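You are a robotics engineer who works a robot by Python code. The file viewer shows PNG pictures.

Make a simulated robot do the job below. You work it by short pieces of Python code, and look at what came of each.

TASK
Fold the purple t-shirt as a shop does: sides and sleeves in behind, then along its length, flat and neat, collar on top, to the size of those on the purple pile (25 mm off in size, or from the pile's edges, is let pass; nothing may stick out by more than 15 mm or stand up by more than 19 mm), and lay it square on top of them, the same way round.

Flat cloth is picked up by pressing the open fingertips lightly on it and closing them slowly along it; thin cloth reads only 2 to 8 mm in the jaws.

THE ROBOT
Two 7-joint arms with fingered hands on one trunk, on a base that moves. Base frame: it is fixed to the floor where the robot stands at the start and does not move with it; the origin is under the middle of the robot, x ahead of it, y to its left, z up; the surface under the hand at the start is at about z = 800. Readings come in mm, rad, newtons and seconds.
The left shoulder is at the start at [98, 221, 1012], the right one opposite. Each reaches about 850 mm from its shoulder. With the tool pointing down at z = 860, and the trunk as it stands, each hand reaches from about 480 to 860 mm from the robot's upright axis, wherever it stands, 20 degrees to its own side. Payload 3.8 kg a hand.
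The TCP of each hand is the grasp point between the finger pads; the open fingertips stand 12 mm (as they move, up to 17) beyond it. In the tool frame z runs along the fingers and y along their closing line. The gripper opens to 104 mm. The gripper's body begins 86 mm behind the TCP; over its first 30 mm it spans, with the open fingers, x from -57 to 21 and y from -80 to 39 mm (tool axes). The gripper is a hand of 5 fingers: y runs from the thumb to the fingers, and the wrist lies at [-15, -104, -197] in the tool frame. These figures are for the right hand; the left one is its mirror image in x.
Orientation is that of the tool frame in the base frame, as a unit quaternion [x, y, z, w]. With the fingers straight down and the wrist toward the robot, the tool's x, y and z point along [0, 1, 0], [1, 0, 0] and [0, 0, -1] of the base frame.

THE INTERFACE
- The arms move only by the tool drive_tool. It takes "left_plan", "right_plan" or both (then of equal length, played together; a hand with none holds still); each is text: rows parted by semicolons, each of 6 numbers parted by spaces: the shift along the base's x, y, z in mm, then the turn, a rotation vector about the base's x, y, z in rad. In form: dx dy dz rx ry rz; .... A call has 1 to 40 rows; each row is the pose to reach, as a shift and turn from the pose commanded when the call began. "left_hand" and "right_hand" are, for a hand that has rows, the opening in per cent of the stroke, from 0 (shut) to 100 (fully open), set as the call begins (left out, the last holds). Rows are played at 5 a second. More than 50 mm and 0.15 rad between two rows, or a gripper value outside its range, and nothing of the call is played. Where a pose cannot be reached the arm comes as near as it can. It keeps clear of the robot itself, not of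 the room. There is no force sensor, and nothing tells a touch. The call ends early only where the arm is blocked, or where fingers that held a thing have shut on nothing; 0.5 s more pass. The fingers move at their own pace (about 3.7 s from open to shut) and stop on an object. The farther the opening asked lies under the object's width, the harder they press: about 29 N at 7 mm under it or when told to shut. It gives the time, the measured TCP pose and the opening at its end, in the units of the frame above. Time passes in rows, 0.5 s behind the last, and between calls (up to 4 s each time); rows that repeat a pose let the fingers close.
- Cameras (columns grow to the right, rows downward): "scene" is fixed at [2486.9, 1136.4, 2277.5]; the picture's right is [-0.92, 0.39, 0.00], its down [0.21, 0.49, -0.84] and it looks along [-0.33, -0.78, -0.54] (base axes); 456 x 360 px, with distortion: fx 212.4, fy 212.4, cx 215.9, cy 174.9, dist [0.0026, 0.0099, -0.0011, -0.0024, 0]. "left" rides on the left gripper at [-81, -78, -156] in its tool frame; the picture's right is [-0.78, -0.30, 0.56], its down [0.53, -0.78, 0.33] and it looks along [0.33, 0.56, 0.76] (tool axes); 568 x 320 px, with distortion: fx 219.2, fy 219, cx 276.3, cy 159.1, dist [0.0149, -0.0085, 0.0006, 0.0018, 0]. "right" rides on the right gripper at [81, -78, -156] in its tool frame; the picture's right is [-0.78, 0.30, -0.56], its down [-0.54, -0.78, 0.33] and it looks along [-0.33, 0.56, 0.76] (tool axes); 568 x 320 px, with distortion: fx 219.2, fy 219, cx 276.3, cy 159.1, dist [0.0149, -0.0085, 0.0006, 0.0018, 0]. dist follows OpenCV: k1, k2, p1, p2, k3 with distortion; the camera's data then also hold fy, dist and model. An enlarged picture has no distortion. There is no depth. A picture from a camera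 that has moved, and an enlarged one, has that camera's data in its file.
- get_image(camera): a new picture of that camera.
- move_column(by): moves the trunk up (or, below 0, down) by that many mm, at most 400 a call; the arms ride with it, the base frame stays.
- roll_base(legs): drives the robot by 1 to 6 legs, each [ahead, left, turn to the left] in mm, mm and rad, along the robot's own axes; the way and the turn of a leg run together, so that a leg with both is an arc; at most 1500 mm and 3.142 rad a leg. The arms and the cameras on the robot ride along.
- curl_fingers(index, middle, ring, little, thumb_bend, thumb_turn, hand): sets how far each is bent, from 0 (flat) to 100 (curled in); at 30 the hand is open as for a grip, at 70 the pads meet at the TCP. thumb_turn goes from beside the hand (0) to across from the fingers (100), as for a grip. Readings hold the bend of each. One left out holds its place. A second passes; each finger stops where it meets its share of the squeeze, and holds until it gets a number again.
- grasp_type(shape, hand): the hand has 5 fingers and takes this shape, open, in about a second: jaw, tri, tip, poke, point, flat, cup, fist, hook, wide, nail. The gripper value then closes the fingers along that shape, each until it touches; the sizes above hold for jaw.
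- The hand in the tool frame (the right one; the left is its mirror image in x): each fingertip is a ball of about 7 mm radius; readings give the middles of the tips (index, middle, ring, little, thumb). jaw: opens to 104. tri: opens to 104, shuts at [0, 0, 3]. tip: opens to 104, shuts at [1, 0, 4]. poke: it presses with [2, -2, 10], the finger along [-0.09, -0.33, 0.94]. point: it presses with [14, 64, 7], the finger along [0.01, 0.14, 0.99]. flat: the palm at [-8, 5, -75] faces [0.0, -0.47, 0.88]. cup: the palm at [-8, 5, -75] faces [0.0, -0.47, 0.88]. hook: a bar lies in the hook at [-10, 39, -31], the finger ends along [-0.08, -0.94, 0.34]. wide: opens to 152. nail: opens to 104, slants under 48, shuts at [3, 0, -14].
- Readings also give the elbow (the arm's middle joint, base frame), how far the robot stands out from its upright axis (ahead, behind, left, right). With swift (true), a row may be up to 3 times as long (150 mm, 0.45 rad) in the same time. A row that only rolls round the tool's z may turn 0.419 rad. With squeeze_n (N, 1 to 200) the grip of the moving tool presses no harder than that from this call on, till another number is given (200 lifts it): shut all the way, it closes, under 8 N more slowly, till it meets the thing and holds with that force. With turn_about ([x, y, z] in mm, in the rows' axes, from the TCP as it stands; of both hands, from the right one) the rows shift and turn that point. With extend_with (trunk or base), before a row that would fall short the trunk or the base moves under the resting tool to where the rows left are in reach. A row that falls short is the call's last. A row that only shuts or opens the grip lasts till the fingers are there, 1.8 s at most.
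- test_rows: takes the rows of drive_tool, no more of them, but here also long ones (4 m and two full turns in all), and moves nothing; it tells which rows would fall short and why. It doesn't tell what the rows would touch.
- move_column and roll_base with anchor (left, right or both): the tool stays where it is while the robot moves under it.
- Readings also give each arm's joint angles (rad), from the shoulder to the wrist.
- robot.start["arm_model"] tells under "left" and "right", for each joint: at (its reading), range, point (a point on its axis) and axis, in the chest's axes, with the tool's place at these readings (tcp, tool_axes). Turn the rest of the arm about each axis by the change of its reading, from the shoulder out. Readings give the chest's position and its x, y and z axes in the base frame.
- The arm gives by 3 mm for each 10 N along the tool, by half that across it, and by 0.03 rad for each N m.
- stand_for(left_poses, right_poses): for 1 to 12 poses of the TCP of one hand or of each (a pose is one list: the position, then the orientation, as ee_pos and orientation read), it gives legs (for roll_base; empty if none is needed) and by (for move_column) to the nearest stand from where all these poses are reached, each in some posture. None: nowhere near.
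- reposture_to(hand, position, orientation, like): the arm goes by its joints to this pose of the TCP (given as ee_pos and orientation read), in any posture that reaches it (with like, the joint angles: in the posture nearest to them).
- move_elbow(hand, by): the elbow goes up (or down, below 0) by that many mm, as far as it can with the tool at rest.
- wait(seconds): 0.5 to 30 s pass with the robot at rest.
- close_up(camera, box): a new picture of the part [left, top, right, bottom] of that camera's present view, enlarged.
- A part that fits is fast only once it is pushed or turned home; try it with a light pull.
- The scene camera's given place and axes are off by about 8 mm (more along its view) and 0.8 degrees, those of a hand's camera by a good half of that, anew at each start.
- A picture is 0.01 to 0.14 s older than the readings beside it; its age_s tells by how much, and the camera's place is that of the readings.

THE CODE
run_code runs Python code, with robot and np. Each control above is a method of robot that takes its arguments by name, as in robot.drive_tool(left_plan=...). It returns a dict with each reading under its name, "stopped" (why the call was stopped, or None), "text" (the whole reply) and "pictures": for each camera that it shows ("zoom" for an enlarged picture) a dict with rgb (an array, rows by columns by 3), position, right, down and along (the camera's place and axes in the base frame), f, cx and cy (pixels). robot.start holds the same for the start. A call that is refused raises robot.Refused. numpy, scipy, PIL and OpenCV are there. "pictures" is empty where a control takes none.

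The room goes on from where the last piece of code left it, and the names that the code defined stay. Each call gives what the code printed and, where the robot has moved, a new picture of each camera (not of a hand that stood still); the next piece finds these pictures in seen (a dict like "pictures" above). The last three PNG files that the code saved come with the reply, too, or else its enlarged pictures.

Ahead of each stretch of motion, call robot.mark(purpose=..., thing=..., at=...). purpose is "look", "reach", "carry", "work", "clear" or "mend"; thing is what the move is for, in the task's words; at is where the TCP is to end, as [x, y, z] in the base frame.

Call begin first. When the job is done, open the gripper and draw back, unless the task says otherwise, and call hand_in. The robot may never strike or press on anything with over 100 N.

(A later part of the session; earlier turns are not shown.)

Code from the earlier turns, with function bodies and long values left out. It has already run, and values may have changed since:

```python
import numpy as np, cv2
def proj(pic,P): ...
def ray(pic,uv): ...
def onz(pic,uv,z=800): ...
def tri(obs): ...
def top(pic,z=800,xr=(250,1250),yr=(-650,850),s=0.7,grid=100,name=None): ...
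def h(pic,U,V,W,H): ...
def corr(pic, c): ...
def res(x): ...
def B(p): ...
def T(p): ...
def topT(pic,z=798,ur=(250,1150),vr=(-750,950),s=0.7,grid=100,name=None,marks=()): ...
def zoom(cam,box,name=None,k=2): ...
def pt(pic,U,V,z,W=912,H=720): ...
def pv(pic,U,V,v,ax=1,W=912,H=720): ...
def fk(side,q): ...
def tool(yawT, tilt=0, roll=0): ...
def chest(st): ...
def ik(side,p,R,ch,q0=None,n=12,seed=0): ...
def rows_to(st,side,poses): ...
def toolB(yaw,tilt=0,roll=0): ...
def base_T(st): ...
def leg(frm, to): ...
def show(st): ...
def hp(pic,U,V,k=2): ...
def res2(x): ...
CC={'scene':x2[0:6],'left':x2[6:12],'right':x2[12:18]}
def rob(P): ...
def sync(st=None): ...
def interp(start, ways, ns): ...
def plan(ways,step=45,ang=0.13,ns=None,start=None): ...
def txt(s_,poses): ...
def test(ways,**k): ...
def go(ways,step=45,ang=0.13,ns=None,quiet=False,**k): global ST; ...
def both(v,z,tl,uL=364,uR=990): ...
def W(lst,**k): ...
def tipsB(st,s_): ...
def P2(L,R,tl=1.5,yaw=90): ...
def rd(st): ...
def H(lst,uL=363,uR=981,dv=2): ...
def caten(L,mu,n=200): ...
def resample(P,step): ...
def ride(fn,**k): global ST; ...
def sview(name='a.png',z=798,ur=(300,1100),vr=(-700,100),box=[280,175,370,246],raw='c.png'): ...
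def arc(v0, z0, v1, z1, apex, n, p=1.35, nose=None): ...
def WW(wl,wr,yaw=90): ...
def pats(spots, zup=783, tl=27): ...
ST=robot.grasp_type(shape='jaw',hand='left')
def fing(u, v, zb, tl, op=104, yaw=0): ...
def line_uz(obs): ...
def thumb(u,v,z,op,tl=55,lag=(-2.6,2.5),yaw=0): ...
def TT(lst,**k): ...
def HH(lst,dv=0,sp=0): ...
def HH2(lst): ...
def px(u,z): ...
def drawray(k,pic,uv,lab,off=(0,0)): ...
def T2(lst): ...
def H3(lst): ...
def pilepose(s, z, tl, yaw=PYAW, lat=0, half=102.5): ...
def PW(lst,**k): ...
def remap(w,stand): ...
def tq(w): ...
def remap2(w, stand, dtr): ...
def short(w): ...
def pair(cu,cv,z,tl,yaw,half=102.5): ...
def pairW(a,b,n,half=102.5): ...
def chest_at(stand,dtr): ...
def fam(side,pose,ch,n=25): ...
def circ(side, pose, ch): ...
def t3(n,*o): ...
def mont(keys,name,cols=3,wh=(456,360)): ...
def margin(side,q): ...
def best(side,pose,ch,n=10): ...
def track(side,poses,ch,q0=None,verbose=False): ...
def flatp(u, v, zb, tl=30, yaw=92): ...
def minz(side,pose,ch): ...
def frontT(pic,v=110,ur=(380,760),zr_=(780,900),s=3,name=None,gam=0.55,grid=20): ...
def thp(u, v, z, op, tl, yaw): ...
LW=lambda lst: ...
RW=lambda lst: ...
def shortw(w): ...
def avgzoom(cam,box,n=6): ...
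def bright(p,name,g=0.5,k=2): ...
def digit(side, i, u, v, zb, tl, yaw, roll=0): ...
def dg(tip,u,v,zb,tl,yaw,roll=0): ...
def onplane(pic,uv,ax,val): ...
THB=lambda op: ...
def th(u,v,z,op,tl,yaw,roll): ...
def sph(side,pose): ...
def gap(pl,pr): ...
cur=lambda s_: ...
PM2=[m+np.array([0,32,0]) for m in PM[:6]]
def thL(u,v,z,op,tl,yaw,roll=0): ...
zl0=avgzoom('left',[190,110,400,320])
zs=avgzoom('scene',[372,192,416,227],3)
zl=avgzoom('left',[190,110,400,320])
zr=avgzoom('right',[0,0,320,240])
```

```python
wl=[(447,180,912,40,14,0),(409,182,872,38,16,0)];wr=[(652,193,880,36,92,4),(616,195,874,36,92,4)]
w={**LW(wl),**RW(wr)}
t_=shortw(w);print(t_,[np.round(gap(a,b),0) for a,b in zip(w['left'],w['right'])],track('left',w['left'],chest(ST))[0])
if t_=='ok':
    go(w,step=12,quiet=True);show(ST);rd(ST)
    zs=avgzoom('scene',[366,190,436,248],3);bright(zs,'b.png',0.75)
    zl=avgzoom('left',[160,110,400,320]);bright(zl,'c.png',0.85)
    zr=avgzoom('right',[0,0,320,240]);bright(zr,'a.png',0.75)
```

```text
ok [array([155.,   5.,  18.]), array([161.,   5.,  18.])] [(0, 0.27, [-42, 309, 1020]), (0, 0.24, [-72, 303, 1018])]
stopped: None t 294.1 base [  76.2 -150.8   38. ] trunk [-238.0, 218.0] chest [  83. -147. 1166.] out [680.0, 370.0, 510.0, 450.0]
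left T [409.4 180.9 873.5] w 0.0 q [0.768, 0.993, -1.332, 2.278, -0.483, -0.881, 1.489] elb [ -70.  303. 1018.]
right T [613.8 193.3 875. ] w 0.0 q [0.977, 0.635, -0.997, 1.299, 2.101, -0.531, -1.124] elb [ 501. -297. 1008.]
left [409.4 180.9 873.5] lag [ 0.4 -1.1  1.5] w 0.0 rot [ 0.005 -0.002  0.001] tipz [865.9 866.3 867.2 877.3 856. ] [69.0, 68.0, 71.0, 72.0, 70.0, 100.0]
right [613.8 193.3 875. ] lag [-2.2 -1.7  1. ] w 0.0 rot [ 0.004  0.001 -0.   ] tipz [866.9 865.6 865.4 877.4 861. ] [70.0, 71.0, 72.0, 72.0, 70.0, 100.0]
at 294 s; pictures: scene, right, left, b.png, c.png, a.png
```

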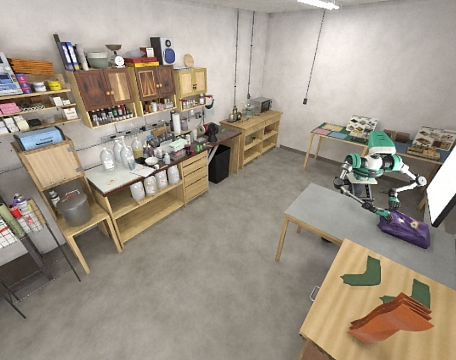

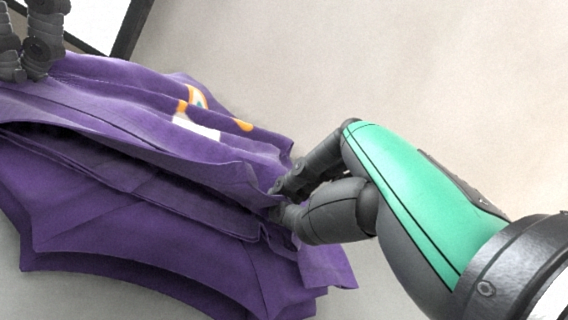

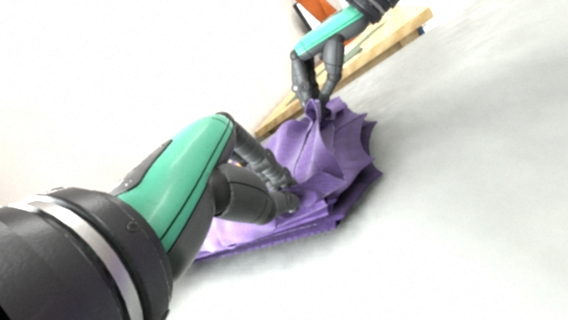

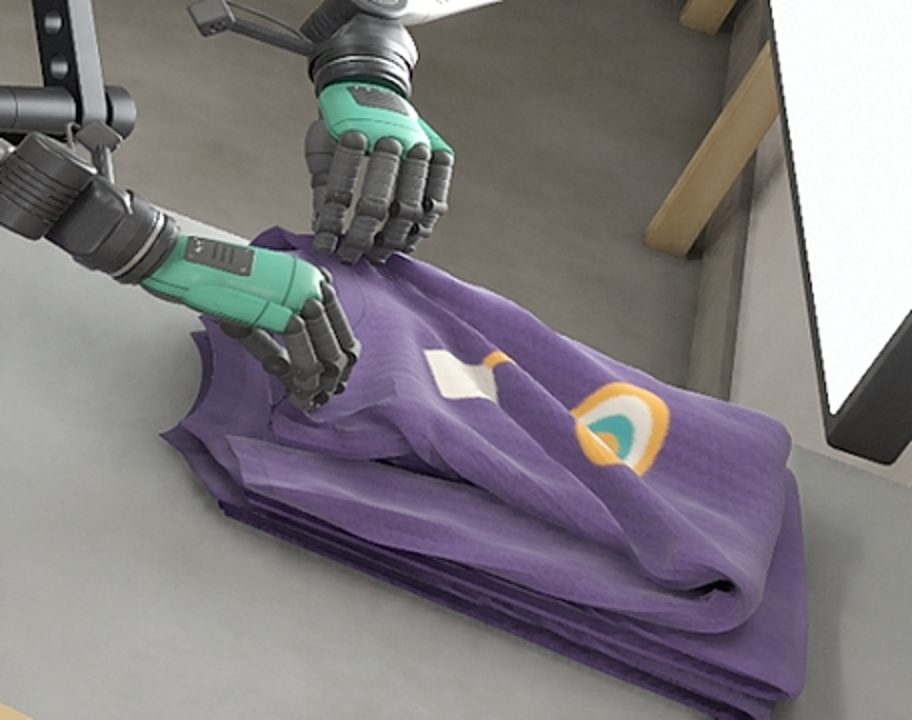

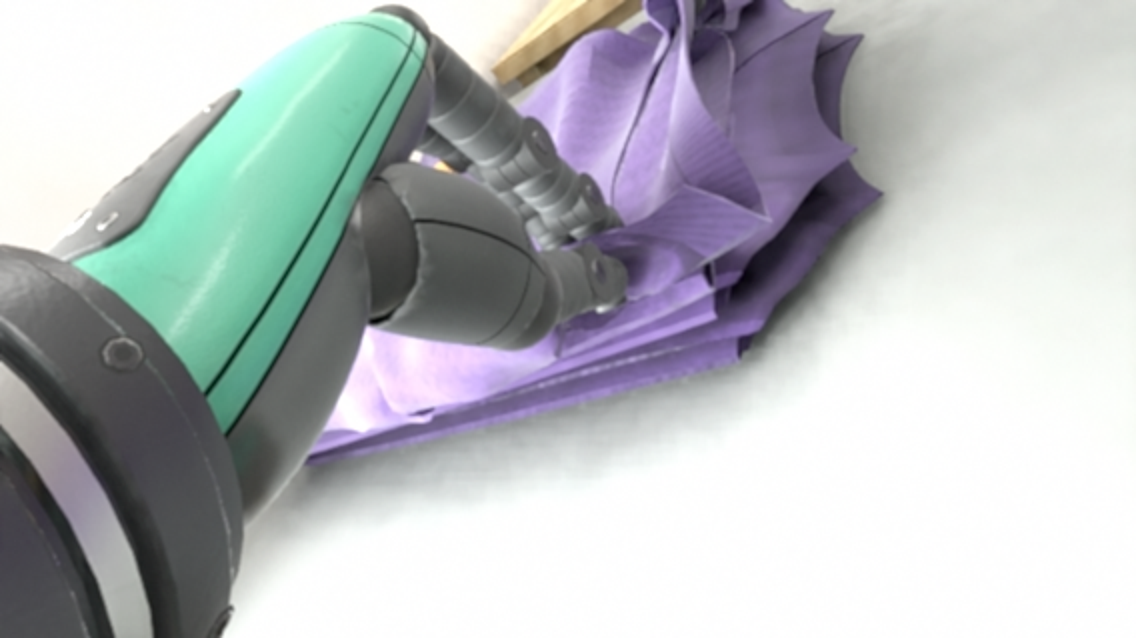

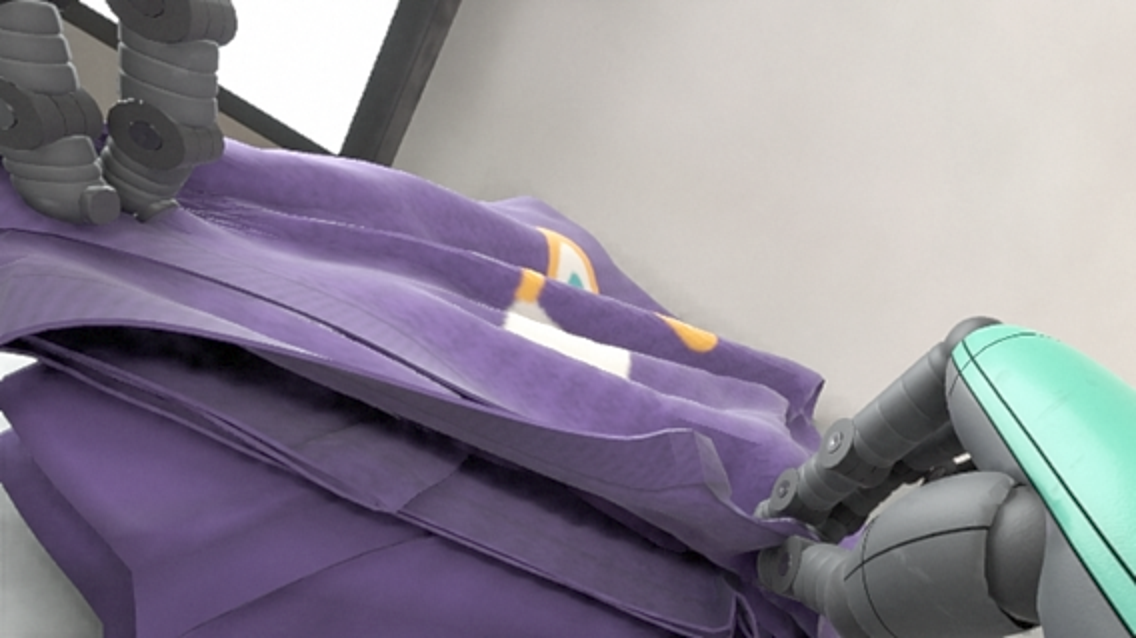

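```python
go({**LW([(410,182,862,38,16,0),(408,182,866,38,16,0),(398,180,874,36,16,0)]),**RW([(616,195,870,36,92,4),(618,195,870,36,92,4),(630,194,868,36,92,4)])},ns=[1,5,2],left_hand=30,quiet=True)
go({**LW([(392,178,905,25,16,0),(400,176,940,15,16,0)]),**RW([(660,191,864,36,92,4),(694,188,859,36,92,4)])},ns=[3,4],quiet=True);show(ST);rd(ST)
zs=avgzoom('scene',[366,190,436,248],3);bright(zs,'b.png',0.75)
zl=avgzoom('left',[160,70,400,310]);bright(zl,'c.png',0.9)
topT(zs,z=848,ur=(370,760),vr=(90,520),s=2,grid=50,marks=PM2,name='a.png')
```

```text
stopped: None t 298.5 base [  76.2 -150.8   38. ] trunk [-238.0, 218.0] chest [  83. -147. 1167.] out [740.0, 370.0, 500.0, 400.0]
left T [399.3 175.2 940.8] w 32.2 q [1.147, 0.944, -1.234, 2.36, 0.494, -1.201, 1.059] elb [ -22.  330. 1069.]
right T [692.9 186.2 859.5] w 0.0 q [1.065, 0.445, -0.85, 0.796, 2.182, -0.815, -1.408] elb [ 498. -239. 1017.]
left [399.3 175.2 940.8] lag [-0.7 -0.8  0.8] w 32.2 rot [ 0.004 -0.     0.003] tipz [936.3 935.5 939.9 952.2 924.6] [58.0, 58.0, 58.0, 58.0, 58.0, 100.0]
right [692.9 186.2 859.5] lag [-1.1 -1.8  0.5] w 0.0 rot [0.001 0.001 0.   ] tipz [851.4 850.1 849.9 861.9 845.5] [70.0, 71.0, 72.0, 72.0, 70.0, 100.0]
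at 299 s; pictures: scene, right, left, b.png, c.png, a.png
```

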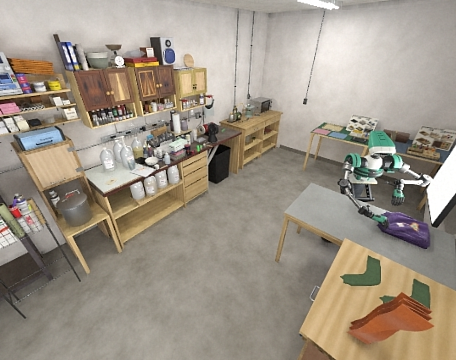

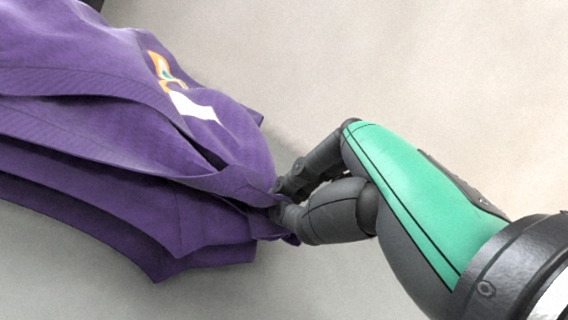

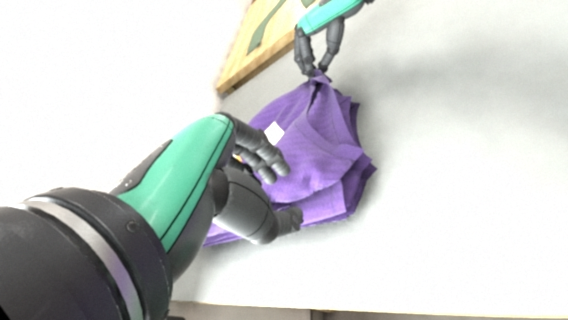

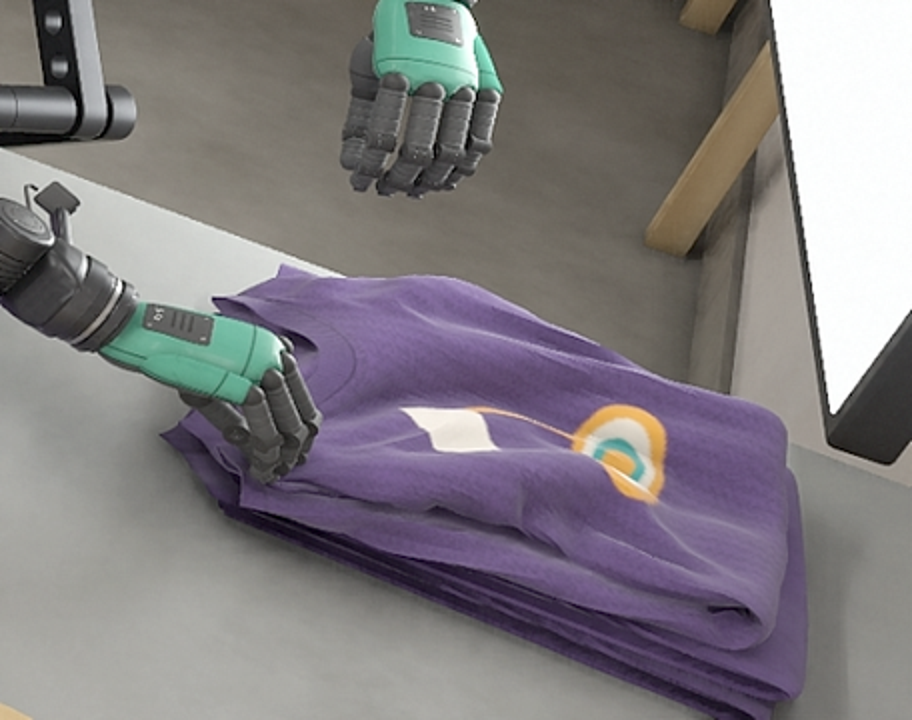

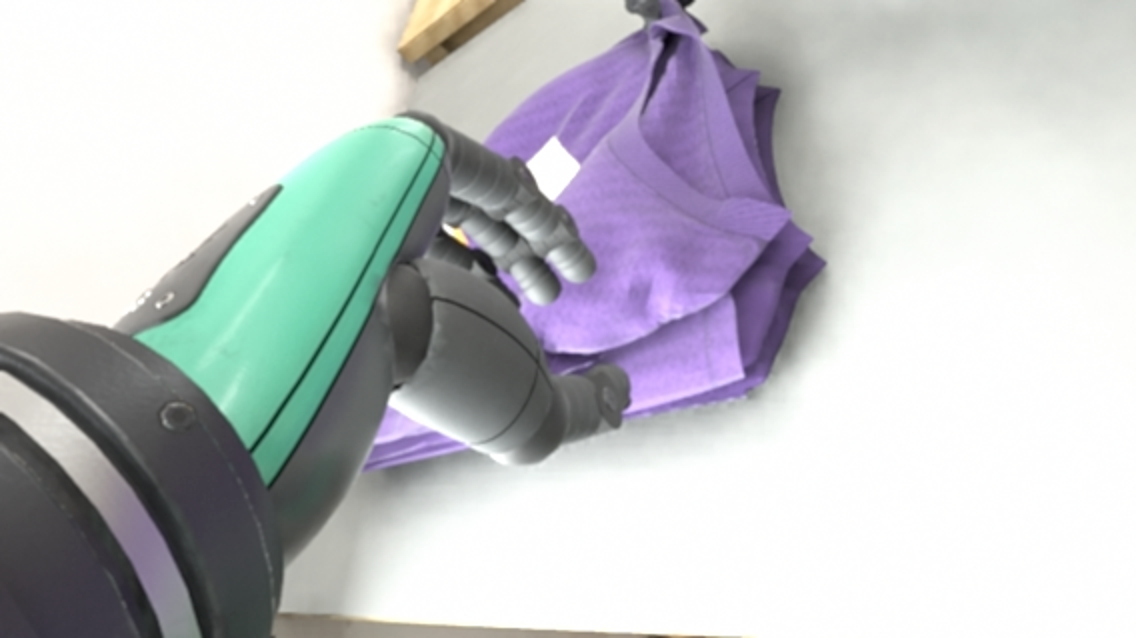

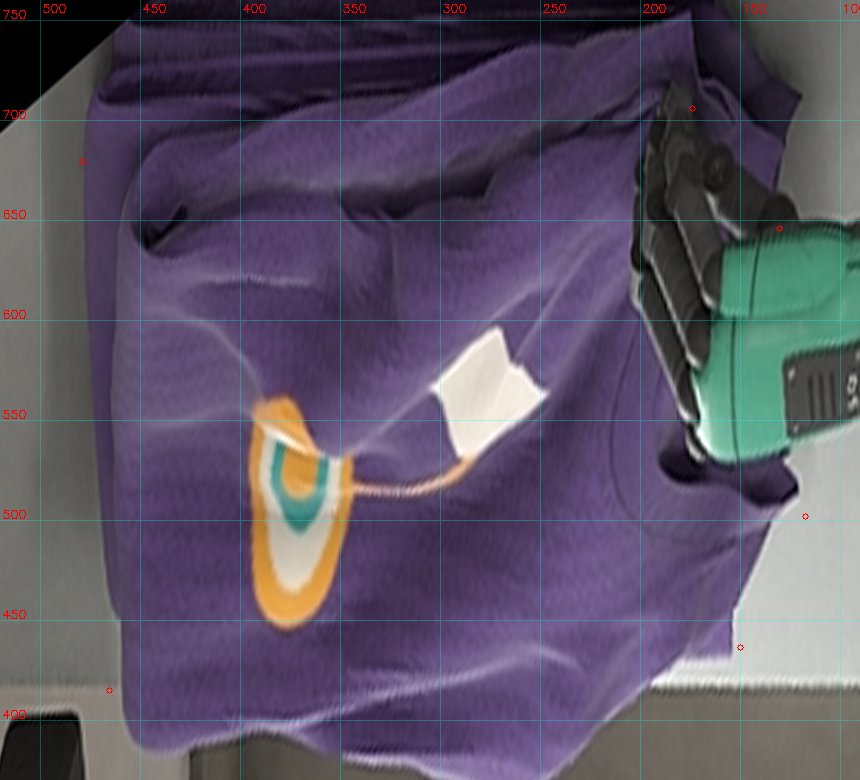

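```python
zl1=zl
w=LW([thL(425,148,868,40,44,28)])
t_=shortw(w);print(t_)
if t_=='ok':
    go(w,step=20,left_hand=40,quiet=True);show(ST);rd(ST);print(T(tipsB(ST,'left')).round(0))
    zl=avgzoom('left',[170,110,400,320]);bright(zl,'c.png',0.85);bright(zl1,'a.png',0.85)
    print(T(zl['position']).round(0))
```

```text
ok
stopped: None t 300.7 base [  76.2 -150.8   38. ] trunk [-238.0, 218.0] chest [  83. -148. 1167.] out [740.0, 370.0, 450.0, 400.0]
left T [440.6 155.  890.8] w 41.0 q [0.829, 0.723, -1.445, 2.199, -0.621, -1.269, 1.52] elb [ -3. 283. 983.]
right T [693.  186.1 859.4] w 0.0 q [1.065, 0.445, -0.85, 0.796, 2.182, -0.817, -1.408] elb [ 498. -239. 1017.]
left [440.6 155.  890.8] lag [-0.  -1.4  1.5] w 41.0 rot [ 0.001  0.003 -0.001] tipz [900.8 900.6 903.1 913.7 862.4] [54.0, 54.0, 54.0, 54.0, 54.0, 100.0]
right [693.  186.1 859.4] lag [-1.  -1.9  0.4] w 0.0 rot [0.001 0.001 0.   ] tipz [851.3 850.  849.8 861.8 845.4] [70.0, 71.0, 72.0, 72.0, 70.0, 100.0]
[[464. 160. 908.]
 [456. 175. 908.]
 [445. 189. 910.]
 [433. 199. 921.]
 [425. 147. 869.]]
[327.   5. 952.]
at 301 s; pictures: scene, left, c.png, a.png
```

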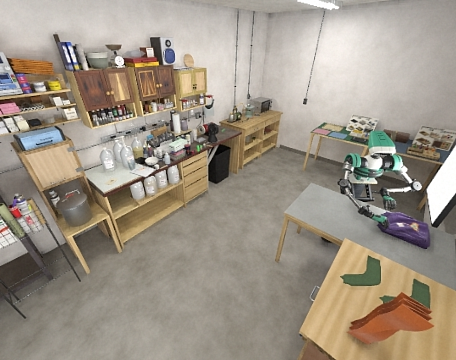

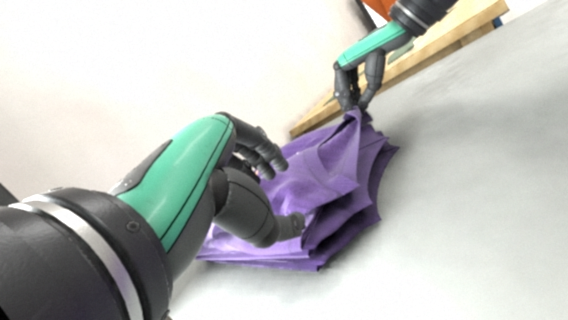

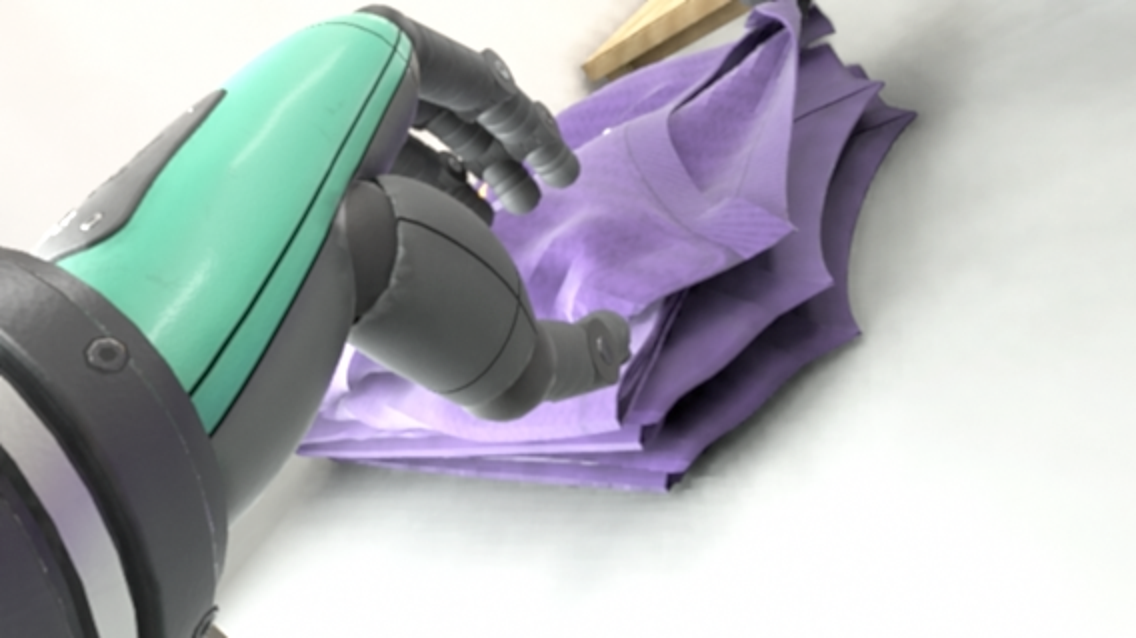

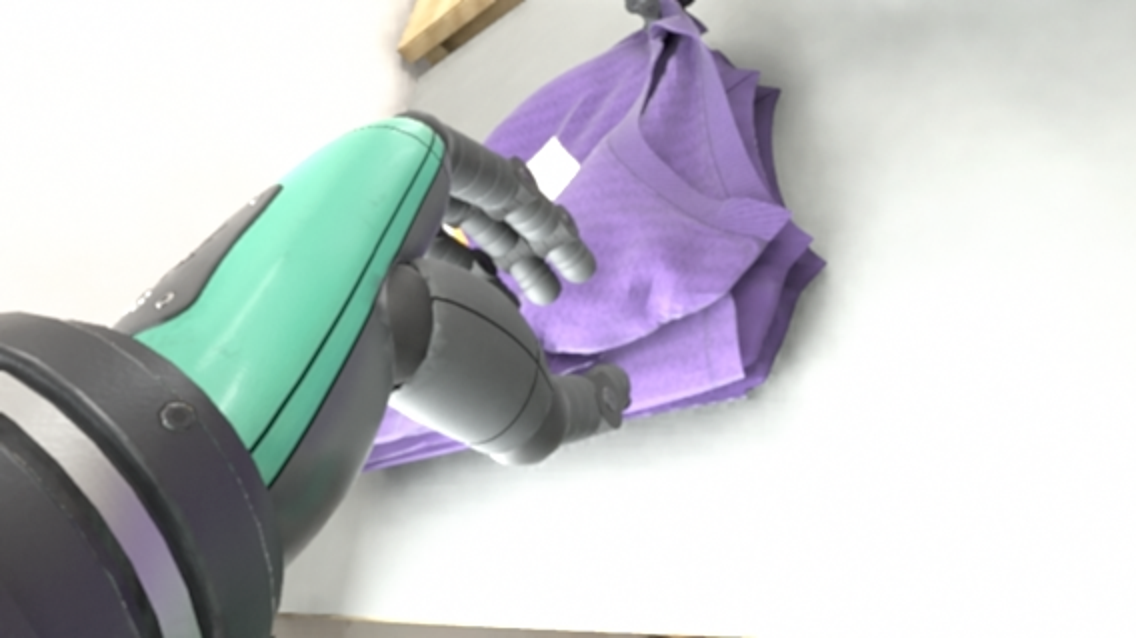

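```python
show(ST)
```

```text
stopped: None t 300.7 base [  76.2 -150.8   38. ] trunk [-238.0, 218.0] chest [  83. -148. 1167.] out [740.0, 370.0, 450.0, 400.0]
left T [440.6 155.  890.8] w 41.0 q [0.829, 0.723, -1.445, 2.199, -0.621, -1.269, 1.52] elb [ -3. 283. 983.]
right T [693.  186.1 859.4] w 0.0 q [1.065, 0.445, -0.85, 0.796, 2.182, -0.817, -1.408] elb [ 498. -239. 1017.]
at 301 s; pictures: none, as the robot has not moved
```

```python
pl_=corr(robot.get_image(camera='left')['pictures']['left'],CC['left'])
pr_=corr(robot.get_image(camera='right')['pictures']['right'],CC['right'])
bright(pl_,'l.png',0.6); bright(pr_,'r.png',0.6)
zs=avgzoom('scene',[366,190,436,248],8); bright(zs,'s.png',0.6,k=2)
print(zs['rgb'].shape)
```

```text
(360, 456, 3)
at 301 s; pictures: l.png, r.png, s.png
```

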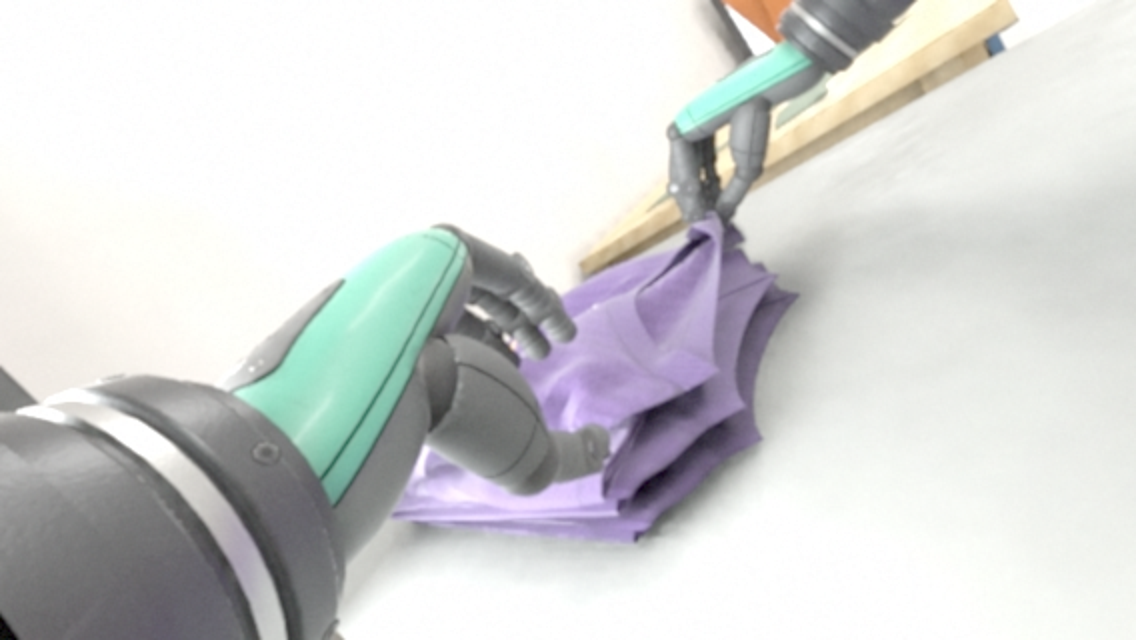

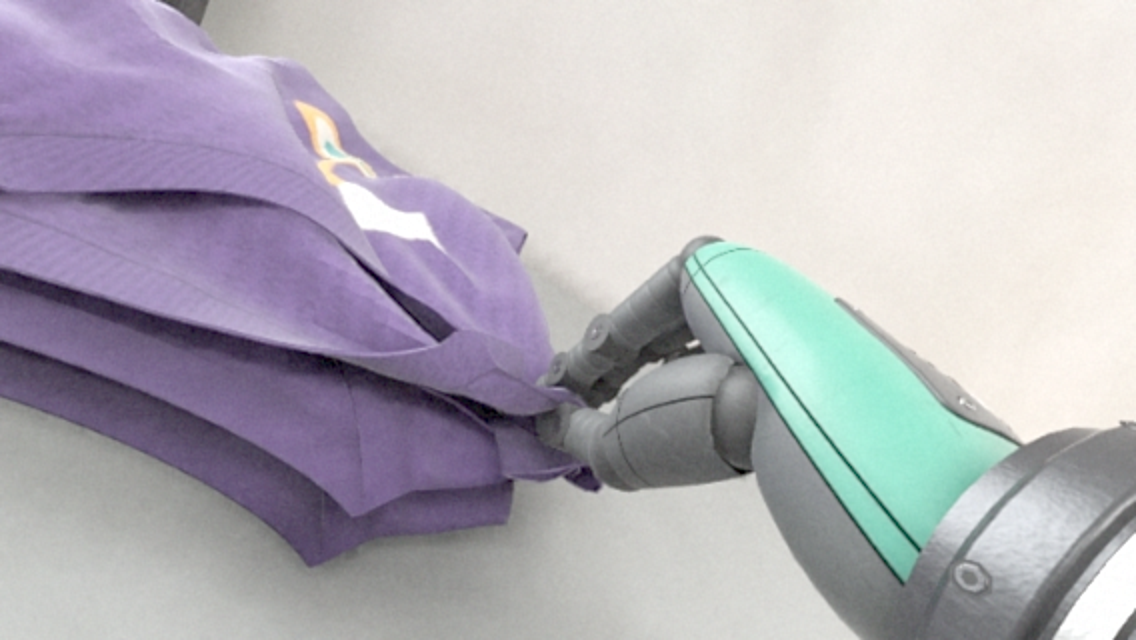

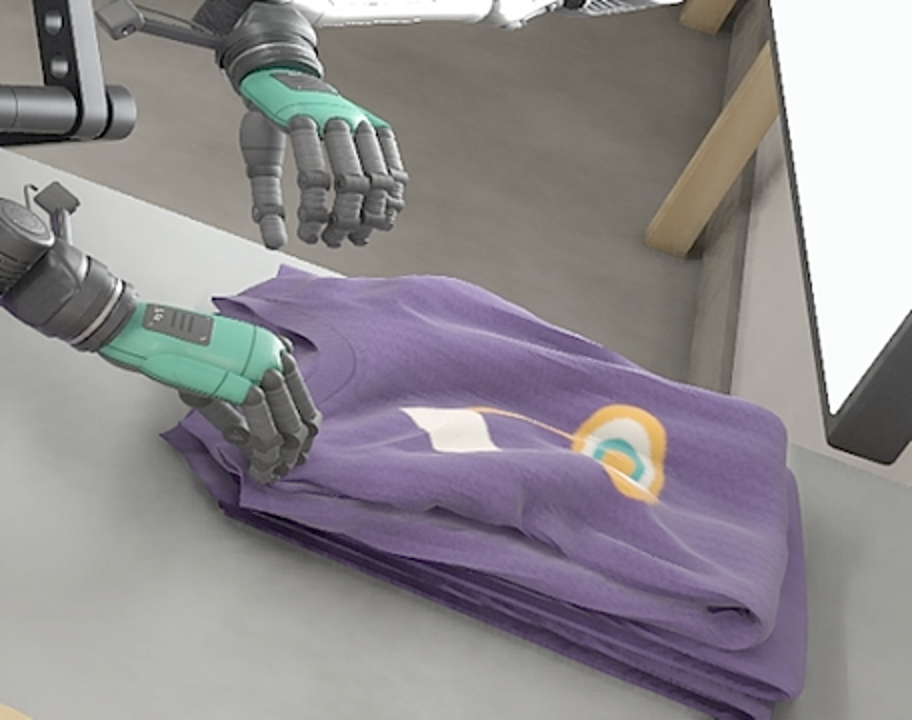

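```python
zl2=avgzoom('left',[250,150,400,280],6); bright(zl2,'l.png',0.8,k=2)
print(zl2['rgb'].shape)
topT(zs,z=850,ur=(360,780),vr=(60,540),s=2,grid=50,name='t.png',marks=PM2)
print(PM2)
zl3=avgzoom('left',[190,200,340,285],6); bright(zl3,'l2.png',1.3,k=2)
```

```text
(319, 568, 3)
[array([645.8346, 130.5878, 817.552 ]), array([501.7651, 117.6209, 816.4854]), array([705.9184, 174.2364, 828.7436]), array([436.5987, 150.1573, 827.547 ]), array([679.56  , 478.973 , 833.9832]), array([414.7949, 465.5636, 828.0476])]
at 301 s; pictures: l.png, t.png, l2.png
```

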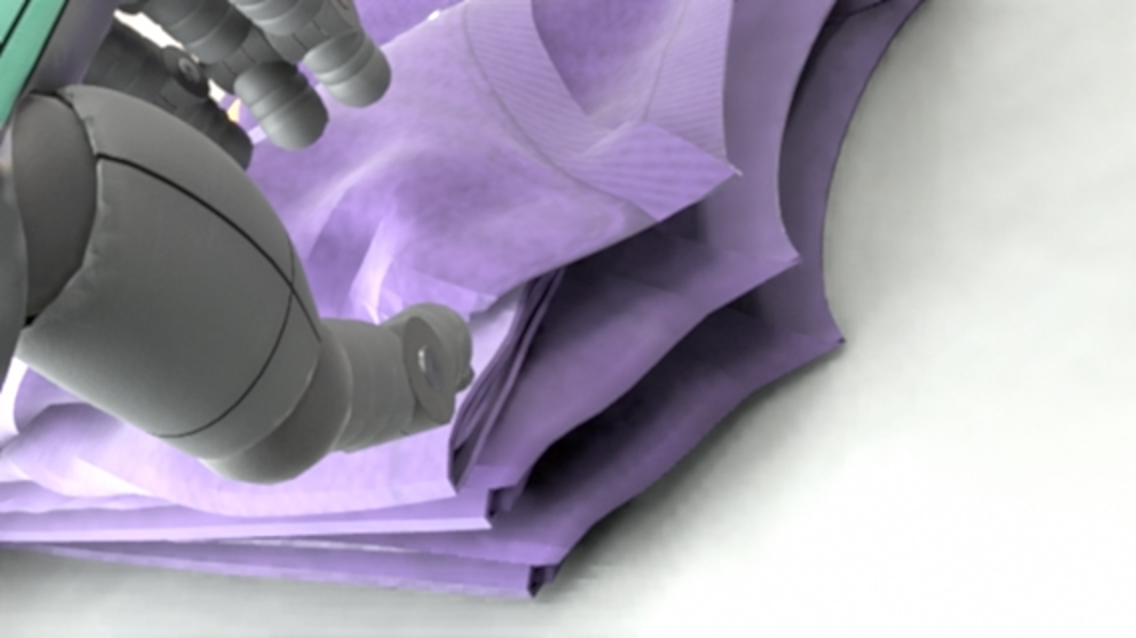

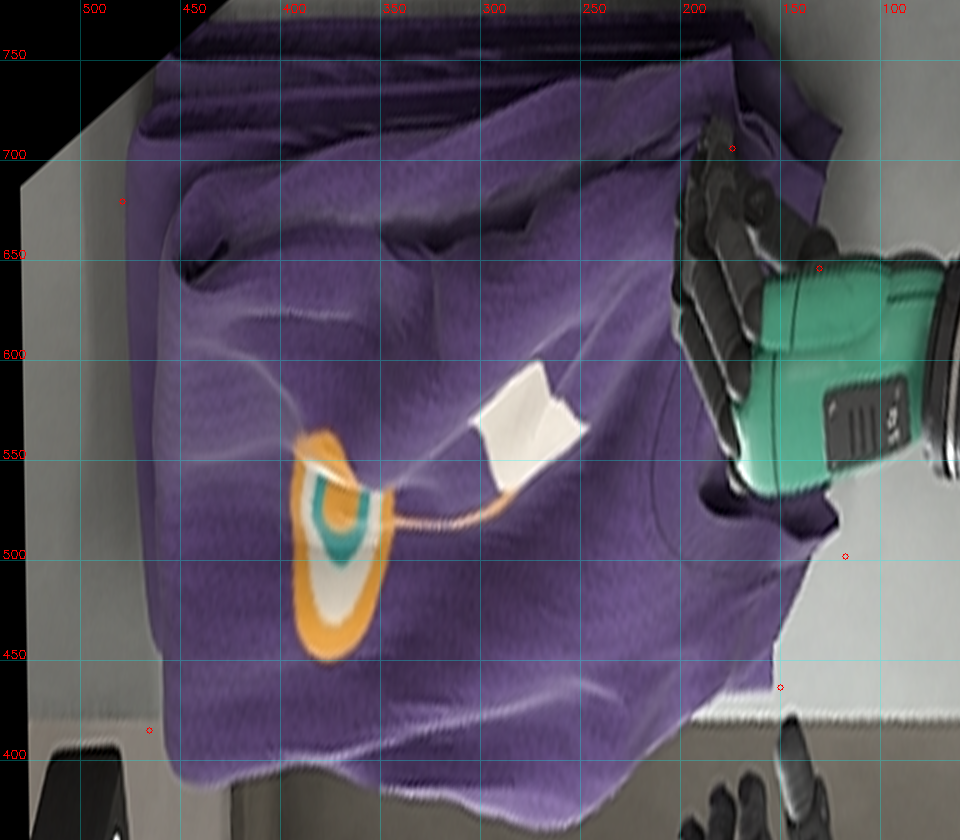

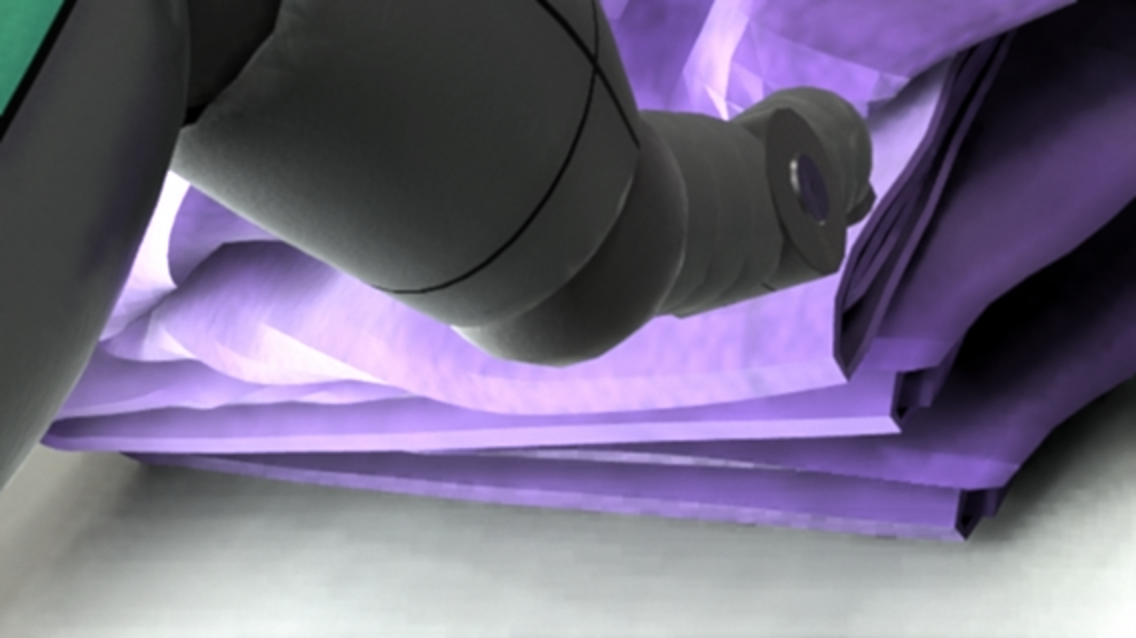

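```python
bright(zl1,'a.png',0.9,k=2); bright(zl,'b.png',0.9,k=2)
print(T(zl1['position']),T(zl['position']),T(zl2['position']))
zl4=avgzoom('left',[285,185,365,235],8); bright(zl4,'c.png',1.3,k=2)
print(T(tipsB(ST,'left')).round(1))
```

```text
[ 306.3679   65.6626 1075.8684] [327.4283   5.3602 951.5192] [327.4283   5.3602 951.5192]
[[463.7 160.3 907.8]
 [455.9 175.2 907.6]
 [445.  188.9 910.1]
 [432.9 198.7 920.7]
 [424.7 146.7 869.4]]
at 301 s; pictures: a.png, b.png, c.png
```

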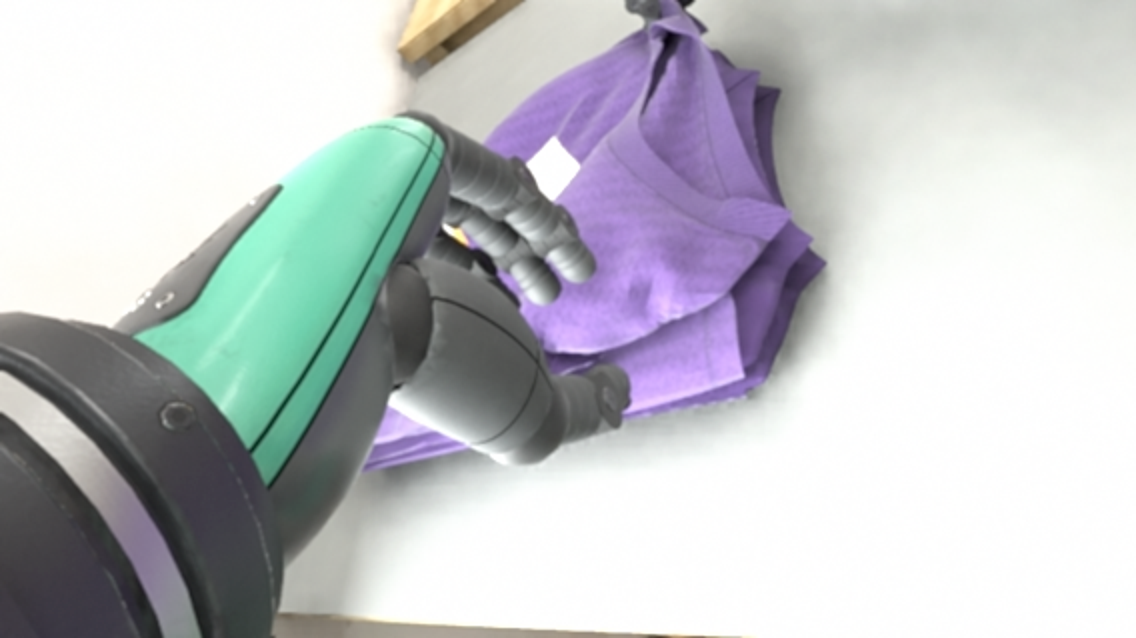

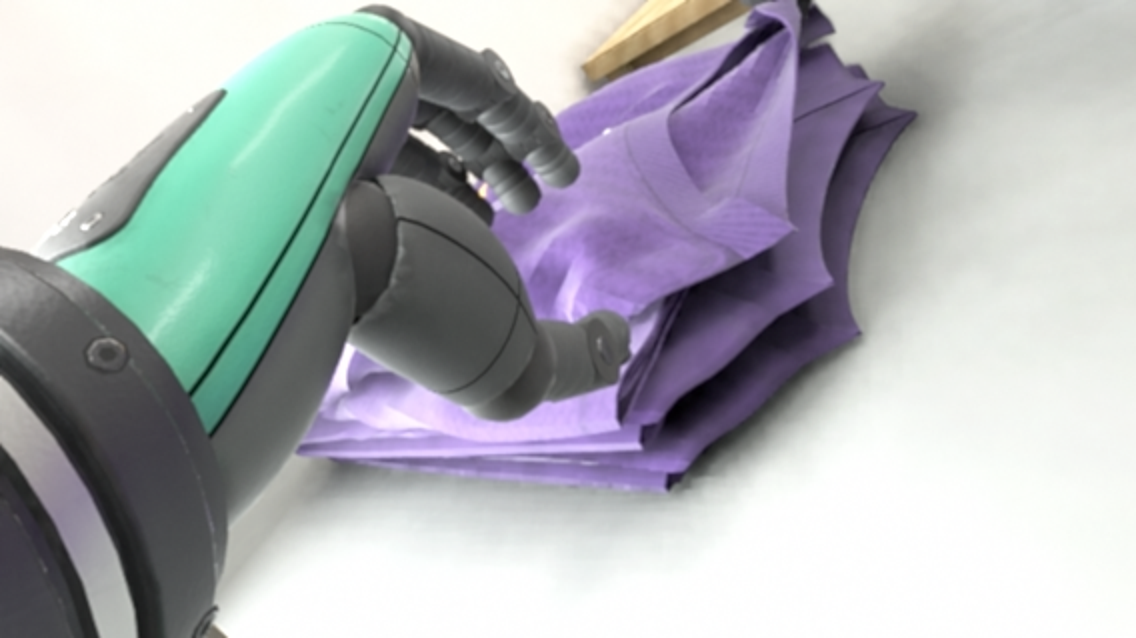

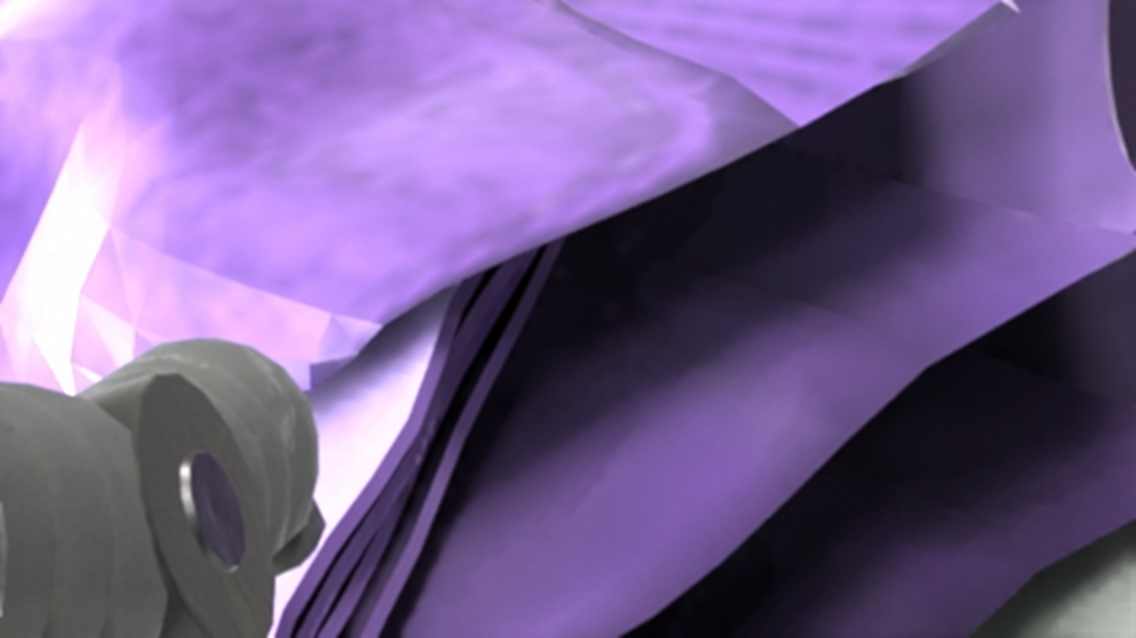

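```python
t3('tip',(zl1,(791,215)),(zl,(795,228)))
t3('ribj',(zl1,(768,242)),(zl,(745,258)))
t3('hemc',(zl1,(745,377)),(zl,(618,428)))
e1=np.array([(791,215),(768,242),(748,270),(730,294),(700,310),(665,325),(635,342),(600,352),(560,353)],float)
def curve(e,n=400):
    s=np.r_[0,np.cumsum(np.linalg.norm(np.diff(e,axis=0),axis=1))]; t=np.linspace(0,s[-1],n); return np.c_[np.interp(t,s,e[:,0]),np.interp(t,s,e[:,1])]
c1=curve(e1,150)
for uv in [(745,258),(715,274),(690,287),(665,297),(645,305),(632,315)]:
    best=min(((np.max(tri([(zl1,hp(0,*a)),(zl,hp(0,*uv))])[1]),tuple(a)) for a in c1))
    t3(str(uv)+str(np.round(best[1])),(zl1,best[1]),(zl,uv))
for a in e1: print(a, onplane(zl1,hp(0,*a),2,856).round(0))
for a in [(733,296),(738,335),(745,377)]: print('hem',a, onplane(zl1,hp(0,*a),2,850).round(0))
```

```text
tip [497. 124. 846.] [1.4 1.4]
ribj [483. 136. 848.] [1. 1.]
hemc [420. 157. 846.] [0.5 0.5]
(745, 258)[771. 238.] [483. 135. 850.] [0.1 0.1]
(715, 274)[759. 255.] [474. 141. 853.] [0.1 0.1]
(690, 287)[749. 269.] [466. 145. 855.] [0.1 0.1]
(665, 297)[740. 281.] [458. 149. 859.] [0.2 0.2]
(645, 305)[732. 292.] [452. 152. 861.] [0. 0.]
(632, 315)[719. 300.] [452. 159. 859.] [0. 0.]
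[791. 215.] [487. 122. 856.]
[768. 242.] [477. 135. 856.]
[748. 270.] [465. 146. 856.]
[730. 294.] [455. 155. 856.]
[700. 310.] [451. 171. 856.]
[665. 325.] [448. 189. 856.]
[635. 342.] [444. 206. 856.]
[600. 352.] [443. 227. 856.]
[560. 353.] [449. 254. 856.]
hem (733, 296) [458. 156. 850.]
hem (738, 335) [437. 156. 850.]
hem (745, 377) [417. 155. 850.]
at 301 s; pictures: none, as the robot has not moved
```

```python
t3('piletip',(zl1,(811,238)),(zl,(832,282)))
t3('piletip2',(zl1,(826,264)),(zl,(861,334)))
robot.mark(purpose='mend',thing='purple t-shirt, near shoulder',at=B(np.array([465,175,862.])).tolist())
w=LW([thL(432,162,858,41,44,28),thL(438,164,854.5,41,44,28),thL(450,165,854,41,44,28),thL(461,169,854,41,44,28)])
s=shortw(w);print(s)
if s=='ok':
    go(w,ns=[2,1,2,2]); rd(ST)
    z=avgzoom('left',[250,150,400,280],4); bright(z,'l.png',1.0,k=2)
    zs=avgzoom('scene',[366,190,436,248],6); bright(zs,'s.png',0.6,k=2)
```

```text
piletip [496. 123. 824.] [0.6 0.6]
piletip2 [492. 123. 805.] [0.8 0.8]
ok
stopped: None t 302.4 base [  76.2 -150.8   38. ] trunk [-238.0, 218.0] chest [  83. -147. 1166.] out [740.0, 370.0, 440.0, 400.0]
left T [476.3 176.8 876.9] w 41.0 q [0.871, 0.668, -1.426, 2.051, -0.586, -1.178, 1.552] elb [ 17. 282. 983.]
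right T [693.2 186.  859.5] w 0.0 q [1.066, 0.449, -0.852, 0.803, 2.182, -0.813, -1.405] elb [ 498. -240. 1016.]
left rows 7 err [-0.6 -0.7  1.3] tips [[-6.1, 28.3, 3.6], [10.7, 28.2, 3.9], [28.0, 27.6, -0.1], [42.3, 30.5, -12.0], [0.1, -27.8, 3.0]]
left [476.3 176.8 876.9] lag [-0.6 -0.7  1.3] w 41.0 rot [0.001 0.004 0.002] tipz [886.9 886.6 889.2 899.8 848.5] [54.0, 54.0, 54.0, 54.0, 54.0, 100.0]
right [693.2 186.  859.5] lag [-0.8 -2.   0.5] w 0.0 rot [-0.    -0.001 -0.001] tipz [851.4 850.1 849.9 862.  845.5] [70.0, 71.0, 72.0, 72.0, 70.0, 100.0]
at 302 s; pictures: scene, left, l.png, s.png
```

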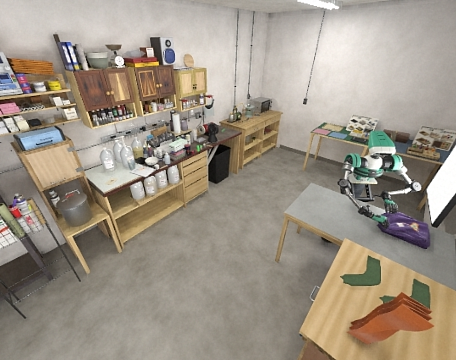

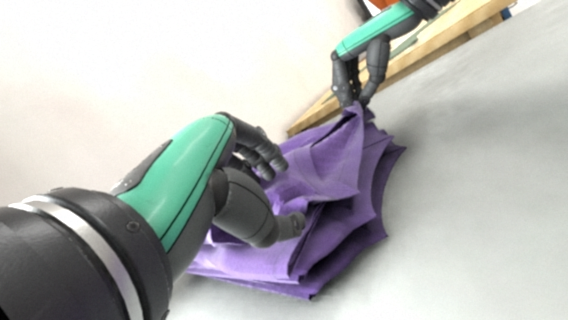

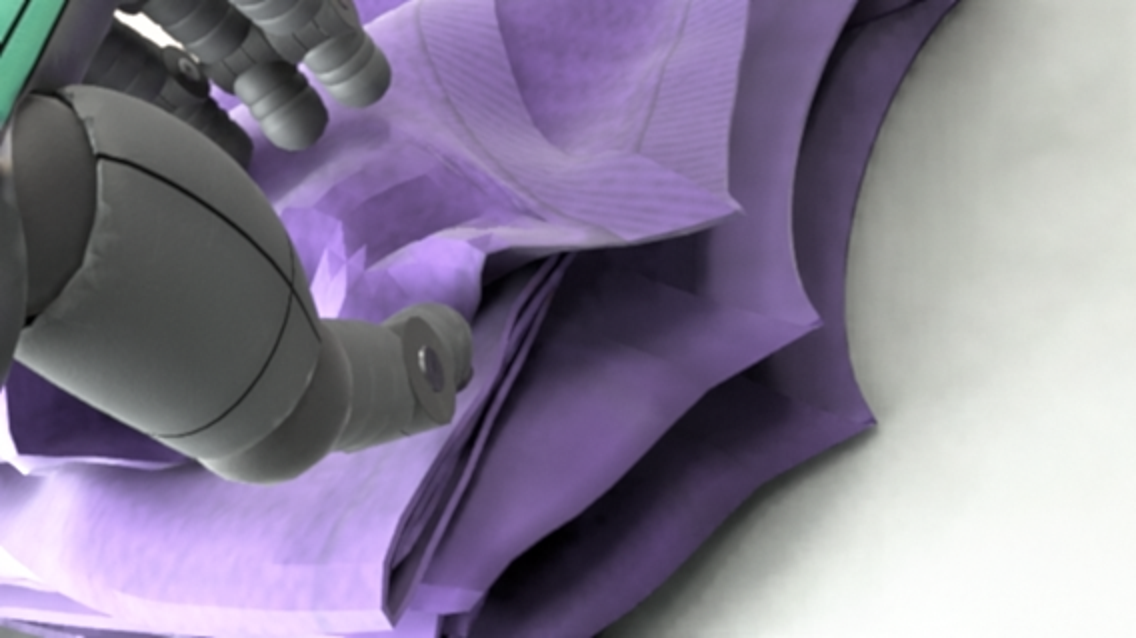

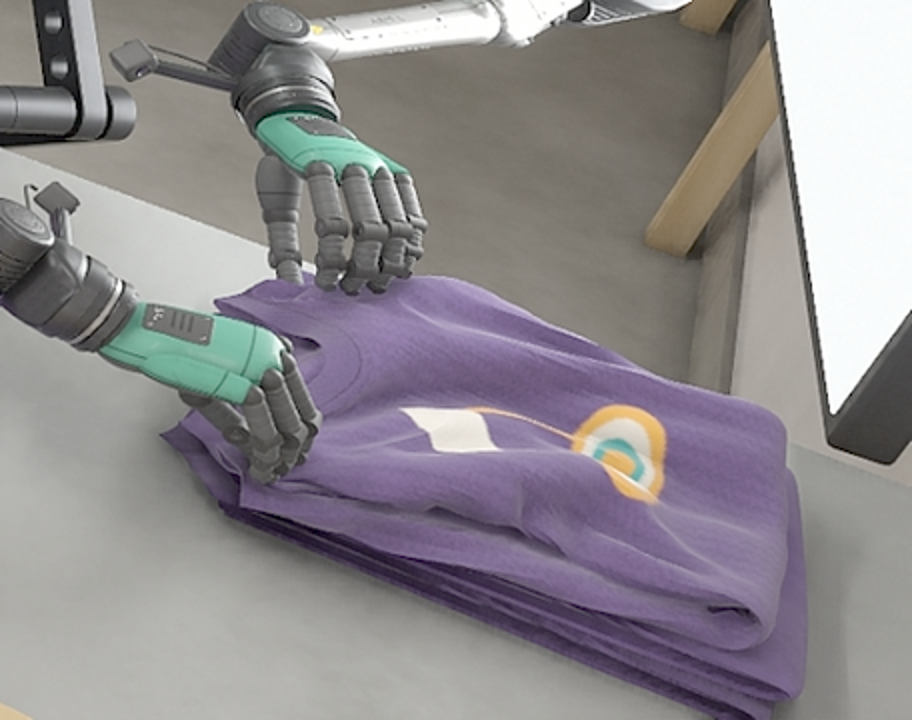

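```python
e=thL(463,170.5,855,0,44,28); print(np.round(e,1))
w=LW([e,e])
s=shortw(w);print(s)
if s=='ok':
    go(w,ns=[7,2],left_hand=0); rd(ST)
    z=avgzoom('left',[250,150,400,280],4); bright(z,'l.png',1.0,k=2)
    zs=avgzoom('scene',[366,190,436,248],6); bright(zs,'s.png',0.6,k=2)
```

```text
[465.9 172.1 862.4  44.   28.    0. ]
ok
stopped: None t 304.7 base [  76.2 -150.8   38. ] trunk [-238.0, 218.0] chest [  83. -147. 1166.] out [740.0, 370.0, 440.0, 400.0]
left T [465.6 171.1 864.1] w 0.0 q [0.836, 0.679, -1.442, 2.056, -0.637, -1.185, 1.576] elb [  9. 279. 977.]
right T [692.9 186.  859.4] w 0.0 q [1.065, 0.449, -0.85, 0.803, 2.182, -0.815, -1.405] elb [ 498. -240. 1016.]
left rows 9 err [-0.3 -0.9  1.7] tips [[-7.6, 1.7, 4.4], [12.4, 3.4, 5.1], [28.3, 0.0, 1.1], [42.7, 1.6, -11.6], [0.8, -3.8, 2.9]]
left [465.6 171.1 864.1] lag [-0.3 -0.9  1.7] w 0.0 rot [ 0.     0.003 -0.   ] tipz [855.1 855.8 856.4 866.7 852.4] [71.0, 70.0, 71.0, 71.0, 70.0, 100.0]
right [692.9 186.  859.4] lag [-1.1 -2.   0.4] w 0.0 rot [0.001 0.001 0.   ] tipz [851.3 850.  849.8 861.8 845.4] [70.0, 71.0, 72.0, 72.0, 70.0, 100.0]
at 305 s; pictures: scene, left, l.png, s.png
```

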